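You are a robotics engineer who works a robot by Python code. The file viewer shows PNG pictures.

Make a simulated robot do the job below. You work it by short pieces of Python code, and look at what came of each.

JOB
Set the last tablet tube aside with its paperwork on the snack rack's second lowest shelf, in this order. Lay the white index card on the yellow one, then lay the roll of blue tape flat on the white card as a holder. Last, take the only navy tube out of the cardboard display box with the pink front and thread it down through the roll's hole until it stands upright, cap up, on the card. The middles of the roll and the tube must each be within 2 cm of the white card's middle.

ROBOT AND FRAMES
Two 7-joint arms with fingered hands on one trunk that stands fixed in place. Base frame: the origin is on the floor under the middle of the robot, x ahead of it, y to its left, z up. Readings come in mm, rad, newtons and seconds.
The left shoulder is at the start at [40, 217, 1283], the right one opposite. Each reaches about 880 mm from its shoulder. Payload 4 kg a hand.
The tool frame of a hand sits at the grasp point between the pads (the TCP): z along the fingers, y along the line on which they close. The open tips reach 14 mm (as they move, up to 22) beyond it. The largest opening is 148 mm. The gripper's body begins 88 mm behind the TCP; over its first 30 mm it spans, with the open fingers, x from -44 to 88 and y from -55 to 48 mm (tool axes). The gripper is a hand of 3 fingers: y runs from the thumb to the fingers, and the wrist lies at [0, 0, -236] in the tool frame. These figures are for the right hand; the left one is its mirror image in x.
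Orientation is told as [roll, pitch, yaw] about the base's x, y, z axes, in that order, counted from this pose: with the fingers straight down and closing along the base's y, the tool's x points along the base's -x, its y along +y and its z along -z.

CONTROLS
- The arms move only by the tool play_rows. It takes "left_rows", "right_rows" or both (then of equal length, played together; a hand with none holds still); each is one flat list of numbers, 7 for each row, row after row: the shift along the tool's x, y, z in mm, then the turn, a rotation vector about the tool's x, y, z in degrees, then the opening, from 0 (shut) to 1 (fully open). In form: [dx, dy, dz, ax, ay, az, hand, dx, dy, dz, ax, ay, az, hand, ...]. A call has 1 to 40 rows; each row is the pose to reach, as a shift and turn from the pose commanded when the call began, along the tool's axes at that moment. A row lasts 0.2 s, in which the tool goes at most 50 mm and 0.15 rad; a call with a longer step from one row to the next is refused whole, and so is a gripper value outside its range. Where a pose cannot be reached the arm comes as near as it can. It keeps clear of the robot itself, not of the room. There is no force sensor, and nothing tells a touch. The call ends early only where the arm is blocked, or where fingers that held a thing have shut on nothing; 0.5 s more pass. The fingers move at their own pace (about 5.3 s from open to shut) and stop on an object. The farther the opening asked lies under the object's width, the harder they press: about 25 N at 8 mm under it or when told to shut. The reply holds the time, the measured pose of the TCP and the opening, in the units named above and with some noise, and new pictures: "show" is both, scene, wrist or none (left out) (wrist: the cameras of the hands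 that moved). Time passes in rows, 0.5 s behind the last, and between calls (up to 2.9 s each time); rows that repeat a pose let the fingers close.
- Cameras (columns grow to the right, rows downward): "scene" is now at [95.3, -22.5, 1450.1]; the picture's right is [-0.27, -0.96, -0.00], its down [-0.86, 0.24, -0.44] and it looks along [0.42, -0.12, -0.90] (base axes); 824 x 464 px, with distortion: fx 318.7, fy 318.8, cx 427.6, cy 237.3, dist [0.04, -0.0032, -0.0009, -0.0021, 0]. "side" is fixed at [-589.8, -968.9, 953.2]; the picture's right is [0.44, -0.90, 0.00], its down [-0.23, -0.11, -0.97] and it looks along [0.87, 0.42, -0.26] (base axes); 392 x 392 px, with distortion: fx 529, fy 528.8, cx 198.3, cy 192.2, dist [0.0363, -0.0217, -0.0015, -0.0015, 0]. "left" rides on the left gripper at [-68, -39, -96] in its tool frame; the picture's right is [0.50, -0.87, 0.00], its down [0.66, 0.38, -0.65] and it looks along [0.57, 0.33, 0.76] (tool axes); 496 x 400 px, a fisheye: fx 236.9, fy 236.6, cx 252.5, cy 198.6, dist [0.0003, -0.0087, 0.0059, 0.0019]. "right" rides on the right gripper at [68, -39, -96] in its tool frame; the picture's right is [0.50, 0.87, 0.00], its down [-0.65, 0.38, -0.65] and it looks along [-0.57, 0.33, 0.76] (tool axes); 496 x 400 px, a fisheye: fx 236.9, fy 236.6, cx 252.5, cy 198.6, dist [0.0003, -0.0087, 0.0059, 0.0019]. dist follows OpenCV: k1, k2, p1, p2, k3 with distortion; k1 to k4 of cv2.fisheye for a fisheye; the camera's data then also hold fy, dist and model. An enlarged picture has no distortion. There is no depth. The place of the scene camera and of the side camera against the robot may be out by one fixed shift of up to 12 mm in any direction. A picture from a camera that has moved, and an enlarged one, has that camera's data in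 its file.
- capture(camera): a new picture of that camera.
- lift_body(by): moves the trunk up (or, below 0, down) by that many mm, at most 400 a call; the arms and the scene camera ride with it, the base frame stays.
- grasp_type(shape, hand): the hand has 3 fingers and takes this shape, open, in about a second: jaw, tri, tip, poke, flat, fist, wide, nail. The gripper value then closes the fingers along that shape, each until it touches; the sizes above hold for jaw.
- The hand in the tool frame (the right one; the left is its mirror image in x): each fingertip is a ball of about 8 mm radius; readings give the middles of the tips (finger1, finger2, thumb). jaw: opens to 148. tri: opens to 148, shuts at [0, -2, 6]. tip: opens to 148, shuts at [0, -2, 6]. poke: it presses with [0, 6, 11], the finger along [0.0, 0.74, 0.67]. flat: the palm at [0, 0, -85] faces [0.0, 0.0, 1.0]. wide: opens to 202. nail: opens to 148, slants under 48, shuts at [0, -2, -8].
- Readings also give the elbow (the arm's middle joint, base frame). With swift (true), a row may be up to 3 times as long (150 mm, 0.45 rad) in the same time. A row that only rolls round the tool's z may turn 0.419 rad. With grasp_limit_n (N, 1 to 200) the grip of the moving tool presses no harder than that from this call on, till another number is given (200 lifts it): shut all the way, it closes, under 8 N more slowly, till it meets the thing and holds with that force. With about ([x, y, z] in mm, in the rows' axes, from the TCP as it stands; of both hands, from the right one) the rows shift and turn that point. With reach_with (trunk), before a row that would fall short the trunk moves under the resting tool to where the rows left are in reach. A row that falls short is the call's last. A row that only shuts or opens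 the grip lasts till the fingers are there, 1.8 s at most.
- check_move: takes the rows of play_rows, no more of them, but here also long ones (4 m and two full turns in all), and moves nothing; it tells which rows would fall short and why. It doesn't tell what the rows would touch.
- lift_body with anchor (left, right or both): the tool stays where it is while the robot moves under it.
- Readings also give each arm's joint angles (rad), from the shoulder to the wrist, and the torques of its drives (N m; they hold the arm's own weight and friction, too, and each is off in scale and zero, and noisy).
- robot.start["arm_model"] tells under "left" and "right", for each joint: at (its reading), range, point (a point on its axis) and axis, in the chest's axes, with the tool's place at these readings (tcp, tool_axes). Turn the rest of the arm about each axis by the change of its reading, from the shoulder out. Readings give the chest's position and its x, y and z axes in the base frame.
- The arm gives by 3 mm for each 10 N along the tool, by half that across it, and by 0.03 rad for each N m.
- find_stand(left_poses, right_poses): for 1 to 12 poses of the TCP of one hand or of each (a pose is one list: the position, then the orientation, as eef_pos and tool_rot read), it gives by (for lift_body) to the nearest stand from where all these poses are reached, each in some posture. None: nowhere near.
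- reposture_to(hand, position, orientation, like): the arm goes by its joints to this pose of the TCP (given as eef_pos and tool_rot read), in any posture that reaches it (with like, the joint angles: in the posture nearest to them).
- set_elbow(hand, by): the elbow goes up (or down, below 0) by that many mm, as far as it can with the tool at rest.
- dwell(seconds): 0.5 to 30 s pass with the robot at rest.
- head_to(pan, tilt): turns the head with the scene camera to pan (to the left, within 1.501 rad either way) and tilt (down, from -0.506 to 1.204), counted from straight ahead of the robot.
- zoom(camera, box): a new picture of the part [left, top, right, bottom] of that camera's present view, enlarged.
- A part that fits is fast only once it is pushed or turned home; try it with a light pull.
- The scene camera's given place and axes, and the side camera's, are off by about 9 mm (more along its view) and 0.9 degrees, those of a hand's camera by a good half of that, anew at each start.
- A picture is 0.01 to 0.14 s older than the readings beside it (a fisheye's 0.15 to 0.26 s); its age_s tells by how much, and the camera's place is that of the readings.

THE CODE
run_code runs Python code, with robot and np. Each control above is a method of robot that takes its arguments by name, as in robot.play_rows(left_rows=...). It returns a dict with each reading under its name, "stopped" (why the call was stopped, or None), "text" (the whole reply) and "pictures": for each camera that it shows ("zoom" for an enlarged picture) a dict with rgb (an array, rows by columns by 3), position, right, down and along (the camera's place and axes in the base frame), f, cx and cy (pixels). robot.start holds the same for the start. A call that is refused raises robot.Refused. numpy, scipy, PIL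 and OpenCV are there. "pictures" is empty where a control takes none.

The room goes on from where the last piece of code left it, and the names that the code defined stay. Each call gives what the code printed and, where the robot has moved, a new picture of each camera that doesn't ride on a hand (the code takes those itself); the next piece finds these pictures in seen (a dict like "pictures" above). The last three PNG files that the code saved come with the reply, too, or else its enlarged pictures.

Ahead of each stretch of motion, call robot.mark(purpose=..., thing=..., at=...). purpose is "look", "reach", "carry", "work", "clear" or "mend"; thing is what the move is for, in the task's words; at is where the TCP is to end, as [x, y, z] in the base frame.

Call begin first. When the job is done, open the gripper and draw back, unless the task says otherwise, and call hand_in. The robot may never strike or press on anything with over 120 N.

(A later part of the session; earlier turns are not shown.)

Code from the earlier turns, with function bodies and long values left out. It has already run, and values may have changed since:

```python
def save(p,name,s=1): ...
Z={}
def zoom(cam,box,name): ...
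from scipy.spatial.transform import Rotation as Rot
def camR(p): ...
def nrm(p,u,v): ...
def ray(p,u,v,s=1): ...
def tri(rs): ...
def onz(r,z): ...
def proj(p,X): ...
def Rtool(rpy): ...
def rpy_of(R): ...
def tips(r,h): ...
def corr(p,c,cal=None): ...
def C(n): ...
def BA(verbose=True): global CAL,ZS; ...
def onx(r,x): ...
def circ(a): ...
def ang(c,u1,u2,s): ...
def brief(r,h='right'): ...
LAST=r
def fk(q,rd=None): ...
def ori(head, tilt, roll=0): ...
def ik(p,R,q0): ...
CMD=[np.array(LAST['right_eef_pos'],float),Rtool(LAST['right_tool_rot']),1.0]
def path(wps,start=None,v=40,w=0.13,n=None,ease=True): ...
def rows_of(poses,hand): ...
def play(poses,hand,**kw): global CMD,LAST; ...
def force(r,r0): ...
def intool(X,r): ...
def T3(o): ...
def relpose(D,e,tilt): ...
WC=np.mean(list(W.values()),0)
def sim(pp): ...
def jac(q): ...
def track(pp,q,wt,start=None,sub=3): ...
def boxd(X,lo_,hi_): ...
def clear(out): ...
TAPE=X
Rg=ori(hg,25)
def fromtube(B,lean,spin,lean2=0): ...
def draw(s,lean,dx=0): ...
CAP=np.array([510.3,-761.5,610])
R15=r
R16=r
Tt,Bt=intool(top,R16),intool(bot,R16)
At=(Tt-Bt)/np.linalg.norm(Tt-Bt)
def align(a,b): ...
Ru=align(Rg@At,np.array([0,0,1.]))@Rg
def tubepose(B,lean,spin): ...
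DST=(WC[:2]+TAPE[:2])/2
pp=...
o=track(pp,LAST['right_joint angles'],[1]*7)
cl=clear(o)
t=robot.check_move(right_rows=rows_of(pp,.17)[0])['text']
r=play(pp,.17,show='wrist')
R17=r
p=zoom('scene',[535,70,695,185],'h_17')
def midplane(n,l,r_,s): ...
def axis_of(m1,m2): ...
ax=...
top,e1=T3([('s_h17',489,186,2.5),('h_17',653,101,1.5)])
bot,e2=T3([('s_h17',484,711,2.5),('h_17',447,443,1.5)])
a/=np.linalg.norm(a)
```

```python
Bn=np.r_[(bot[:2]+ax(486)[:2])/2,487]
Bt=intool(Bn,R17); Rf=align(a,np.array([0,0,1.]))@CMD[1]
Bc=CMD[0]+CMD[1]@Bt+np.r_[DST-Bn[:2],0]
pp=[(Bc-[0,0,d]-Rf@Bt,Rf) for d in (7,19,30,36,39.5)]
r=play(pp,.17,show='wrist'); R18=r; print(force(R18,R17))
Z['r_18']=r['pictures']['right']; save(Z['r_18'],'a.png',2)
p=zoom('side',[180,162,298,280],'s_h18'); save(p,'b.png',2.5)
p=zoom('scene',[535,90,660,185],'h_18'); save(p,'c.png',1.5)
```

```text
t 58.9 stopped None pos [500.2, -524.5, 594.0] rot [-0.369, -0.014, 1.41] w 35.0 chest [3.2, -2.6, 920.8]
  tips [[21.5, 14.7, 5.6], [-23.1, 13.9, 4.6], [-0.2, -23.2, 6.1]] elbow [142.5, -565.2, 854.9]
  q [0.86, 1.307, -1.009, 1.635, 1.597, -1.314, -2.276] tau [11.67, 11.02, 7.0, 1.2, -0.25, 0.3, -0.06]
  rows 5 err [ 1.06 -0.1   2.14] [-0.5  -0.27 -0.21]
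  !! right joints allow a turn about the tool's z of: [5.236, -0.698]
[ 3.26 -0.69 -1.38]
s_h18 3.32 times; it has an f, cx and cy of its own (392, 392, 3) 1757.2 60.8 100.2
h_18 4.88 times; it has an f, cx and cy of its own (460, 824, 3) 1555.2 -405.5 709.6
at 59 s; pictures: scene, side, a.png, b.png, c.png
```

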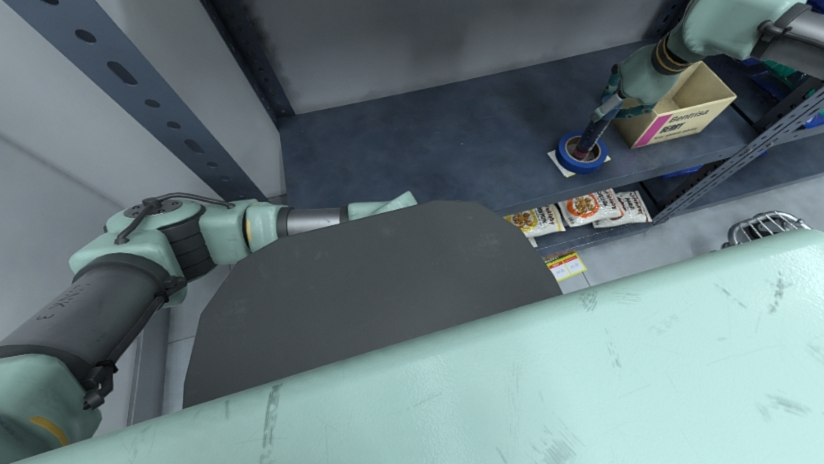

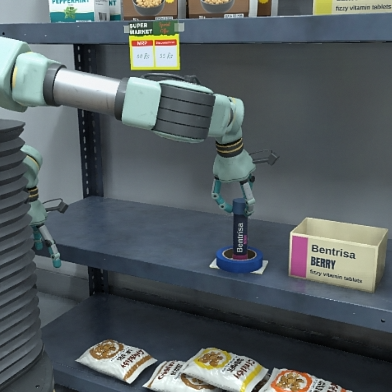

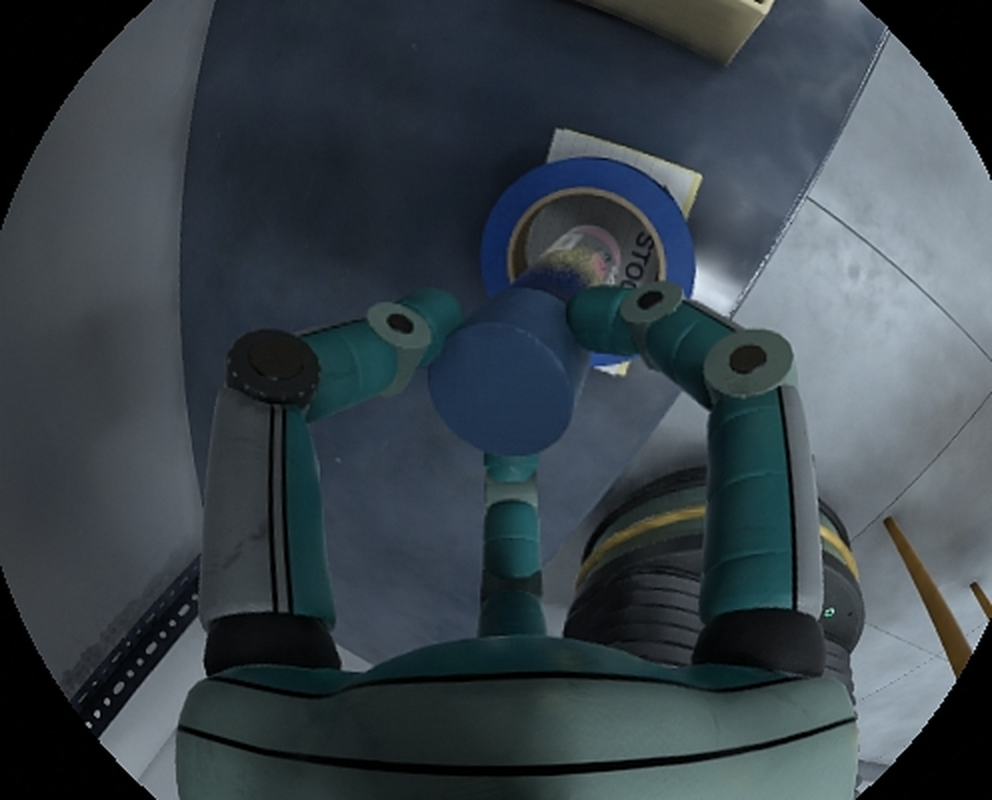

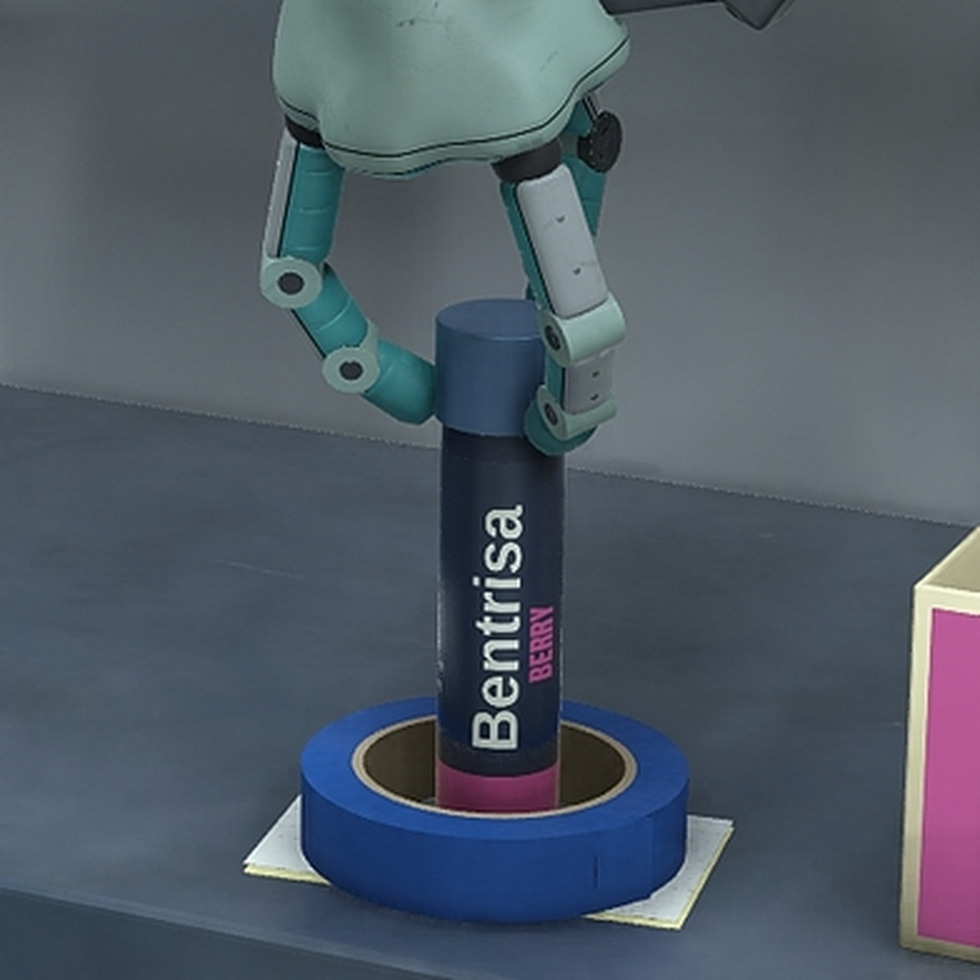

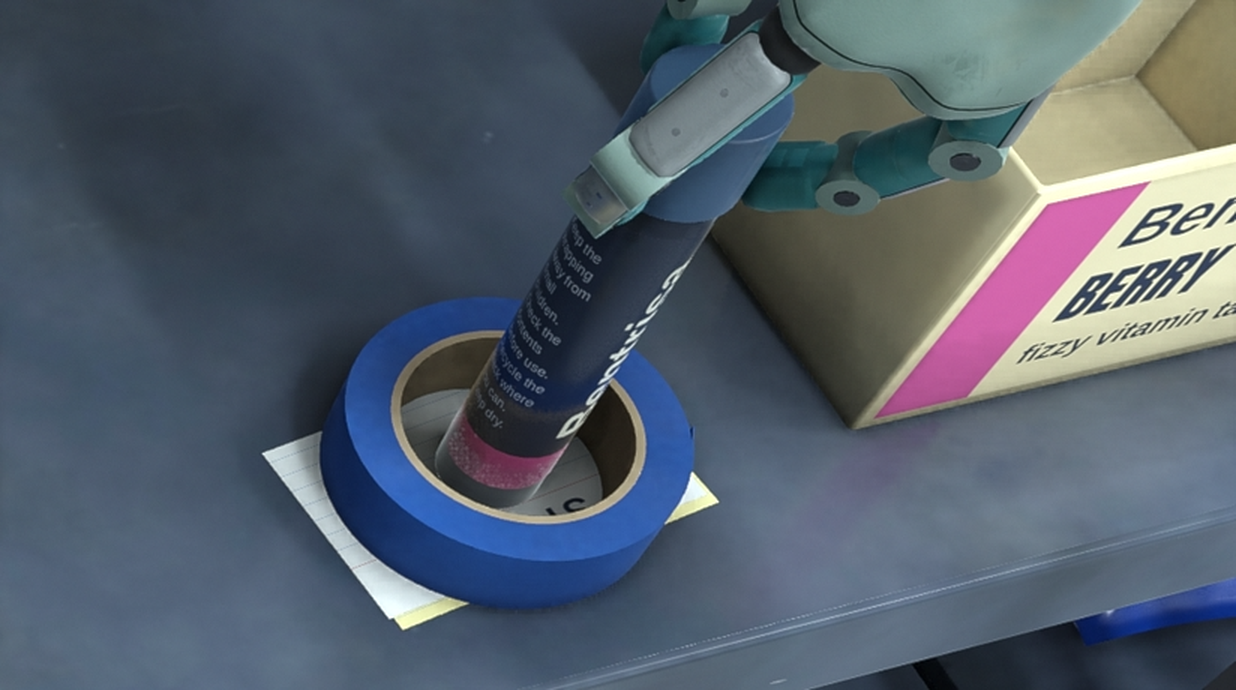

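```python
top,e1=T3([('s_h18',505,320,2.5),('h_18',722,92,1.5)]); print(top,e1)
G=CMD[0]-[0,0,1.6]
r=play([(G,Rf)],.17); print(force(r,R18))
end=np.array([385,-508,645.])
robot.mark(purpose='clear',thing='navy tube',at=list(map(float,end)))
Re=ori(-9,32)
pp=[(G,Rf),(G+[-.5,0,9],Rf),(G+[-2,0,26],Rf)]
pp+=path([(G+[-22,3,44],Rf),(end,Re)],start=[pp[-1][0],Rf],v=35)
o=track(pp,LAST['right_joint angles'],[1]*7); cl=clear(o); print(cl); assert cl.min()>88
r=play(pp,.5,show='wrist'); R19=r
Z['r_19']=r['pictures']['right']; save(Z['r_19'],'a.png',2)
p=zoom('side',[190,185,288,283],'s_h19'); save(p,'b.png',2.5)
p=zoom('scene',[535,90,660,185],'h_19'); save(p,'c.png',1.5)
```

```text
[ 499.15 -522.77  606.27] [0.48 0.48]
t 59.3 stopped None pos [500.3, -524.7, 593.6] rot [-0.369, -0.014, 1.41] w 35.0 chest [3.1, -2.4, 920.8]
  tips [[21.5, 14.7, 5.6], [-23.1, 13.9, 4.6], [-0.2, -23.2, 6.1]] elbow [142.5, -565.2, 854.9]
  q [0.859, 1.307, -1.009, 1.635, 1.595, -1.311, -2.278] tau [10.37, 10.1, 6.04, 0.38, -0.16, 0.11, -0.09]
  rows 1 err [ 1.16 -0.3   3.34] [-0.5  -0.27 -0.21]
  !! right joints allow a turn about the tool's z of: [5.236, -0.698]
[-2.29  1.    4.43]
[111.28 104.48]
t 62.8 stopped None pos [385.3, -506.4, 645.5] rot [-0.558, 0.002, 1.412] w 73.2 chest [2.7, -2.6, 920.7]
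  tips [[39.2, 21.9, 6.5], [-39.2, 21.6, 6.2], [-0.1, -44.9, 6.7]] elbow [23.8, -582.0, 956.9]
  q [0.735, 1.759, -1.138, 2.197, 1.197, -0.899, -1.967] tau [5.15, 12.21, 5.79, 0.42, -0.35, 0.19, -0.02]
  rows 9 err [0.3 1.6 0.5] [-0.11  0.05 -0.1 ]
  !! right joints allow a turn about the tool's z of: [4.887, -1.047]
s_h19 4.00 times; it has an f, cx and cy of its own (392, 392, 3) 2114.5 33.2 28.7
h_19 4.88 times; it has an f, cx and cy of its own (460, 824, 3) 1555.2 -405.5 709.6
at 63 s; pictures: scene, side, a.png, b.png, c.png
```

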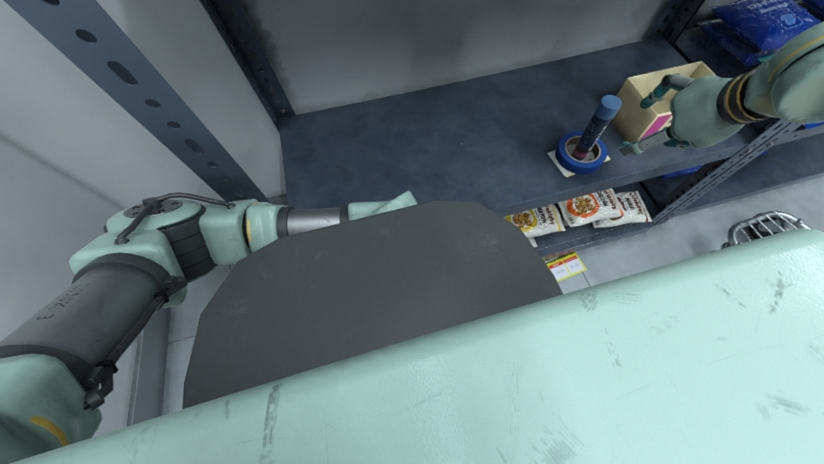

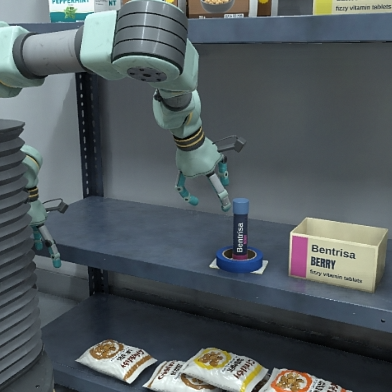

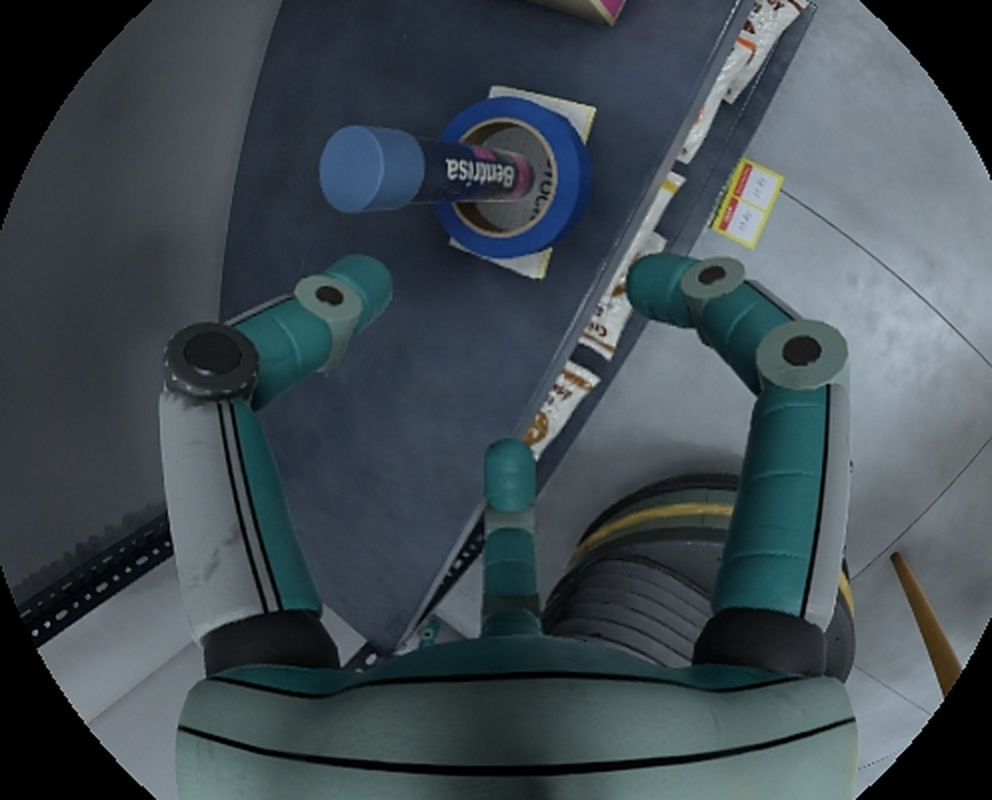

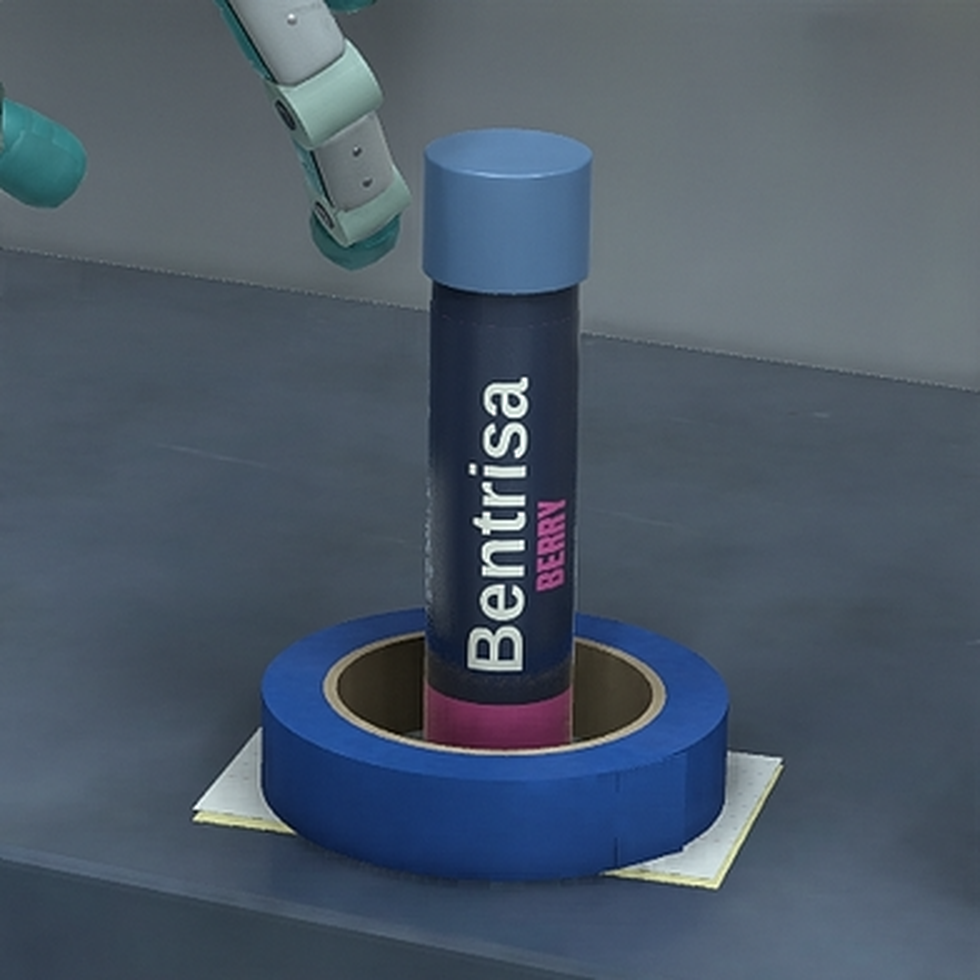

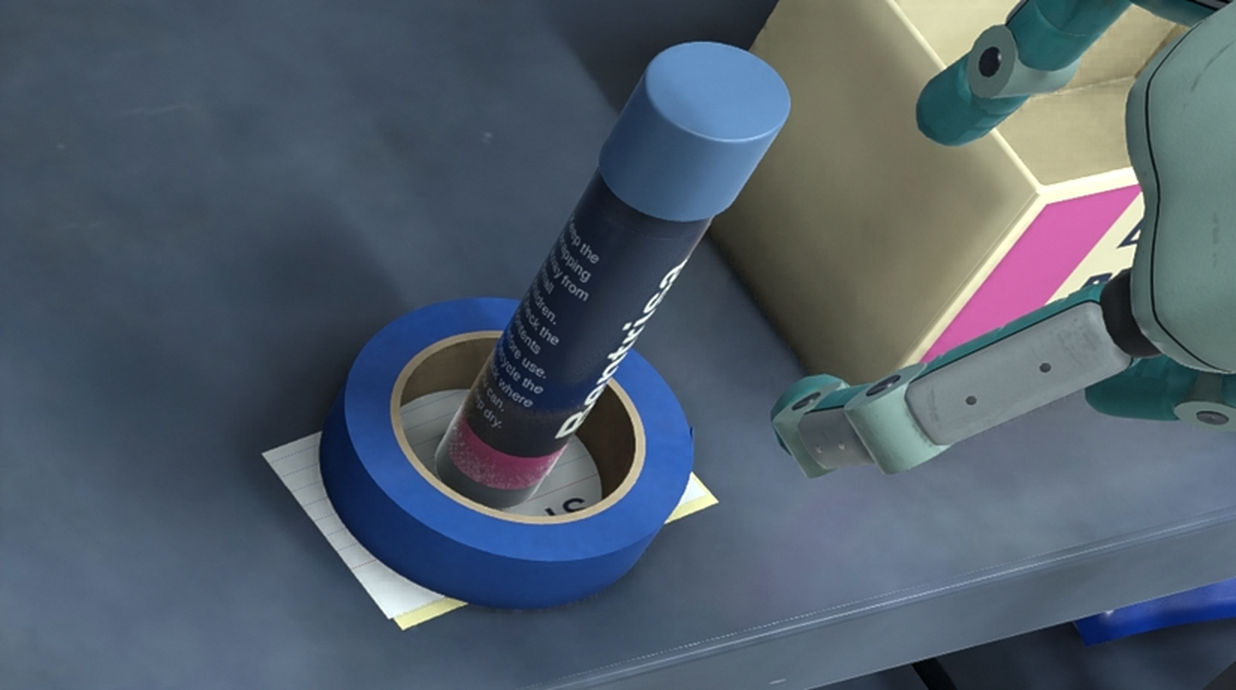

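```python
top,_=T3([('s_h19',509,153,2.5),('h_19',717,91,1.5)]); tp,_=T3([('s_h19',494,693,2.5),('h_19',518,426,1.5)])
cs=[onz(ray(C('s_h19'),192,808,2.5),448),onz(ray(C('s_h19'),783,758,2.5),448),onz(ray(C('h_19'),262,454,1.5),448),onz(ray(C('h_19'),706,493,1.5),448)]
wc=np.mean(cs,0); print(wc,tp,top,np.linalg.norm((tp-wc)[:2]),np.linalg.norm((top-wc)[:2]))
print('nearest tip to cap',np.linalg.norm(tips(R19,'right')-top,axis=1))
save(np.hstack([robot.start['pictures']['side']['rgb'],seen['side']['rgb']]),'a.png',1.8)
```

```text
[ 498.72 -521.02  448.  ] [ 498.   -522.11  471.79] [ 500.3  -522.44  606.17] 1.307494271141286 2.1243334576341657
nearest tip to cap [139.45 138.06  94.05]
at 63 s; pictures: a.png
```

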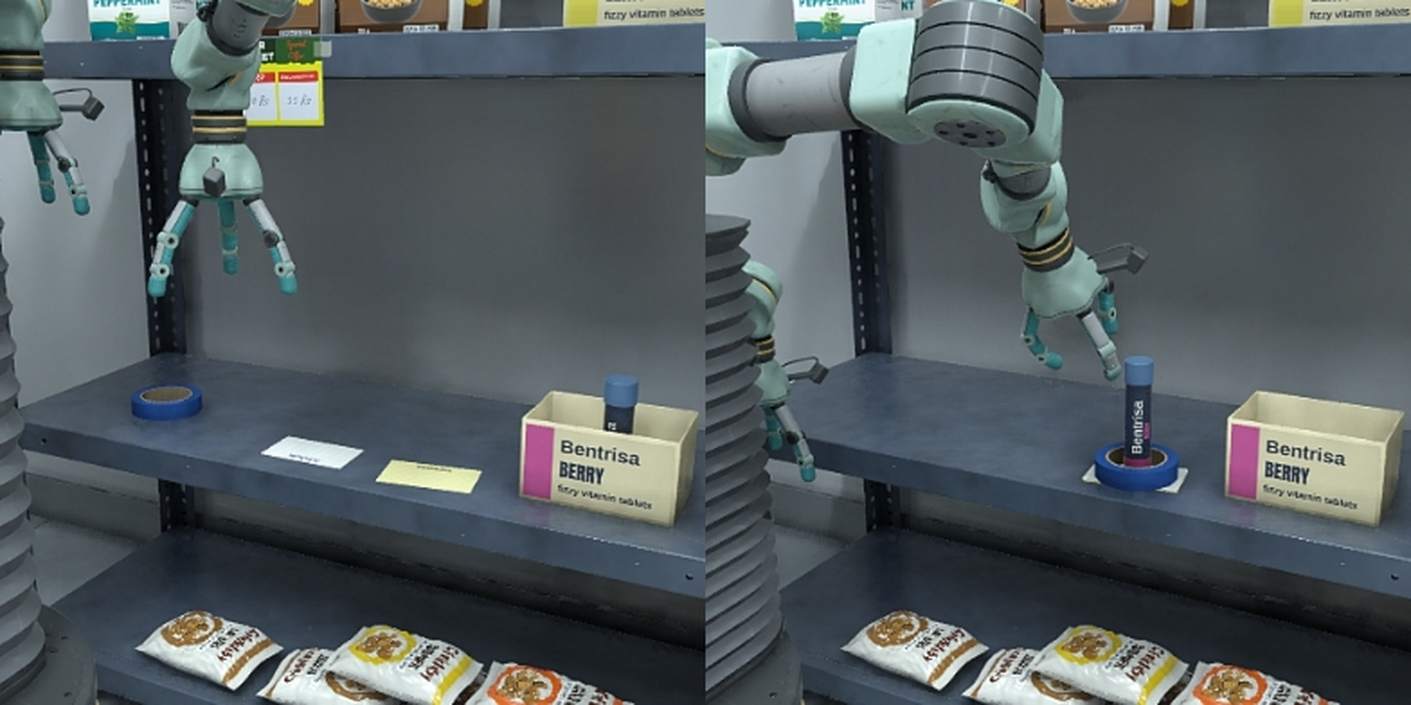

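Request:
hand_in()

```text
Handed in.
```

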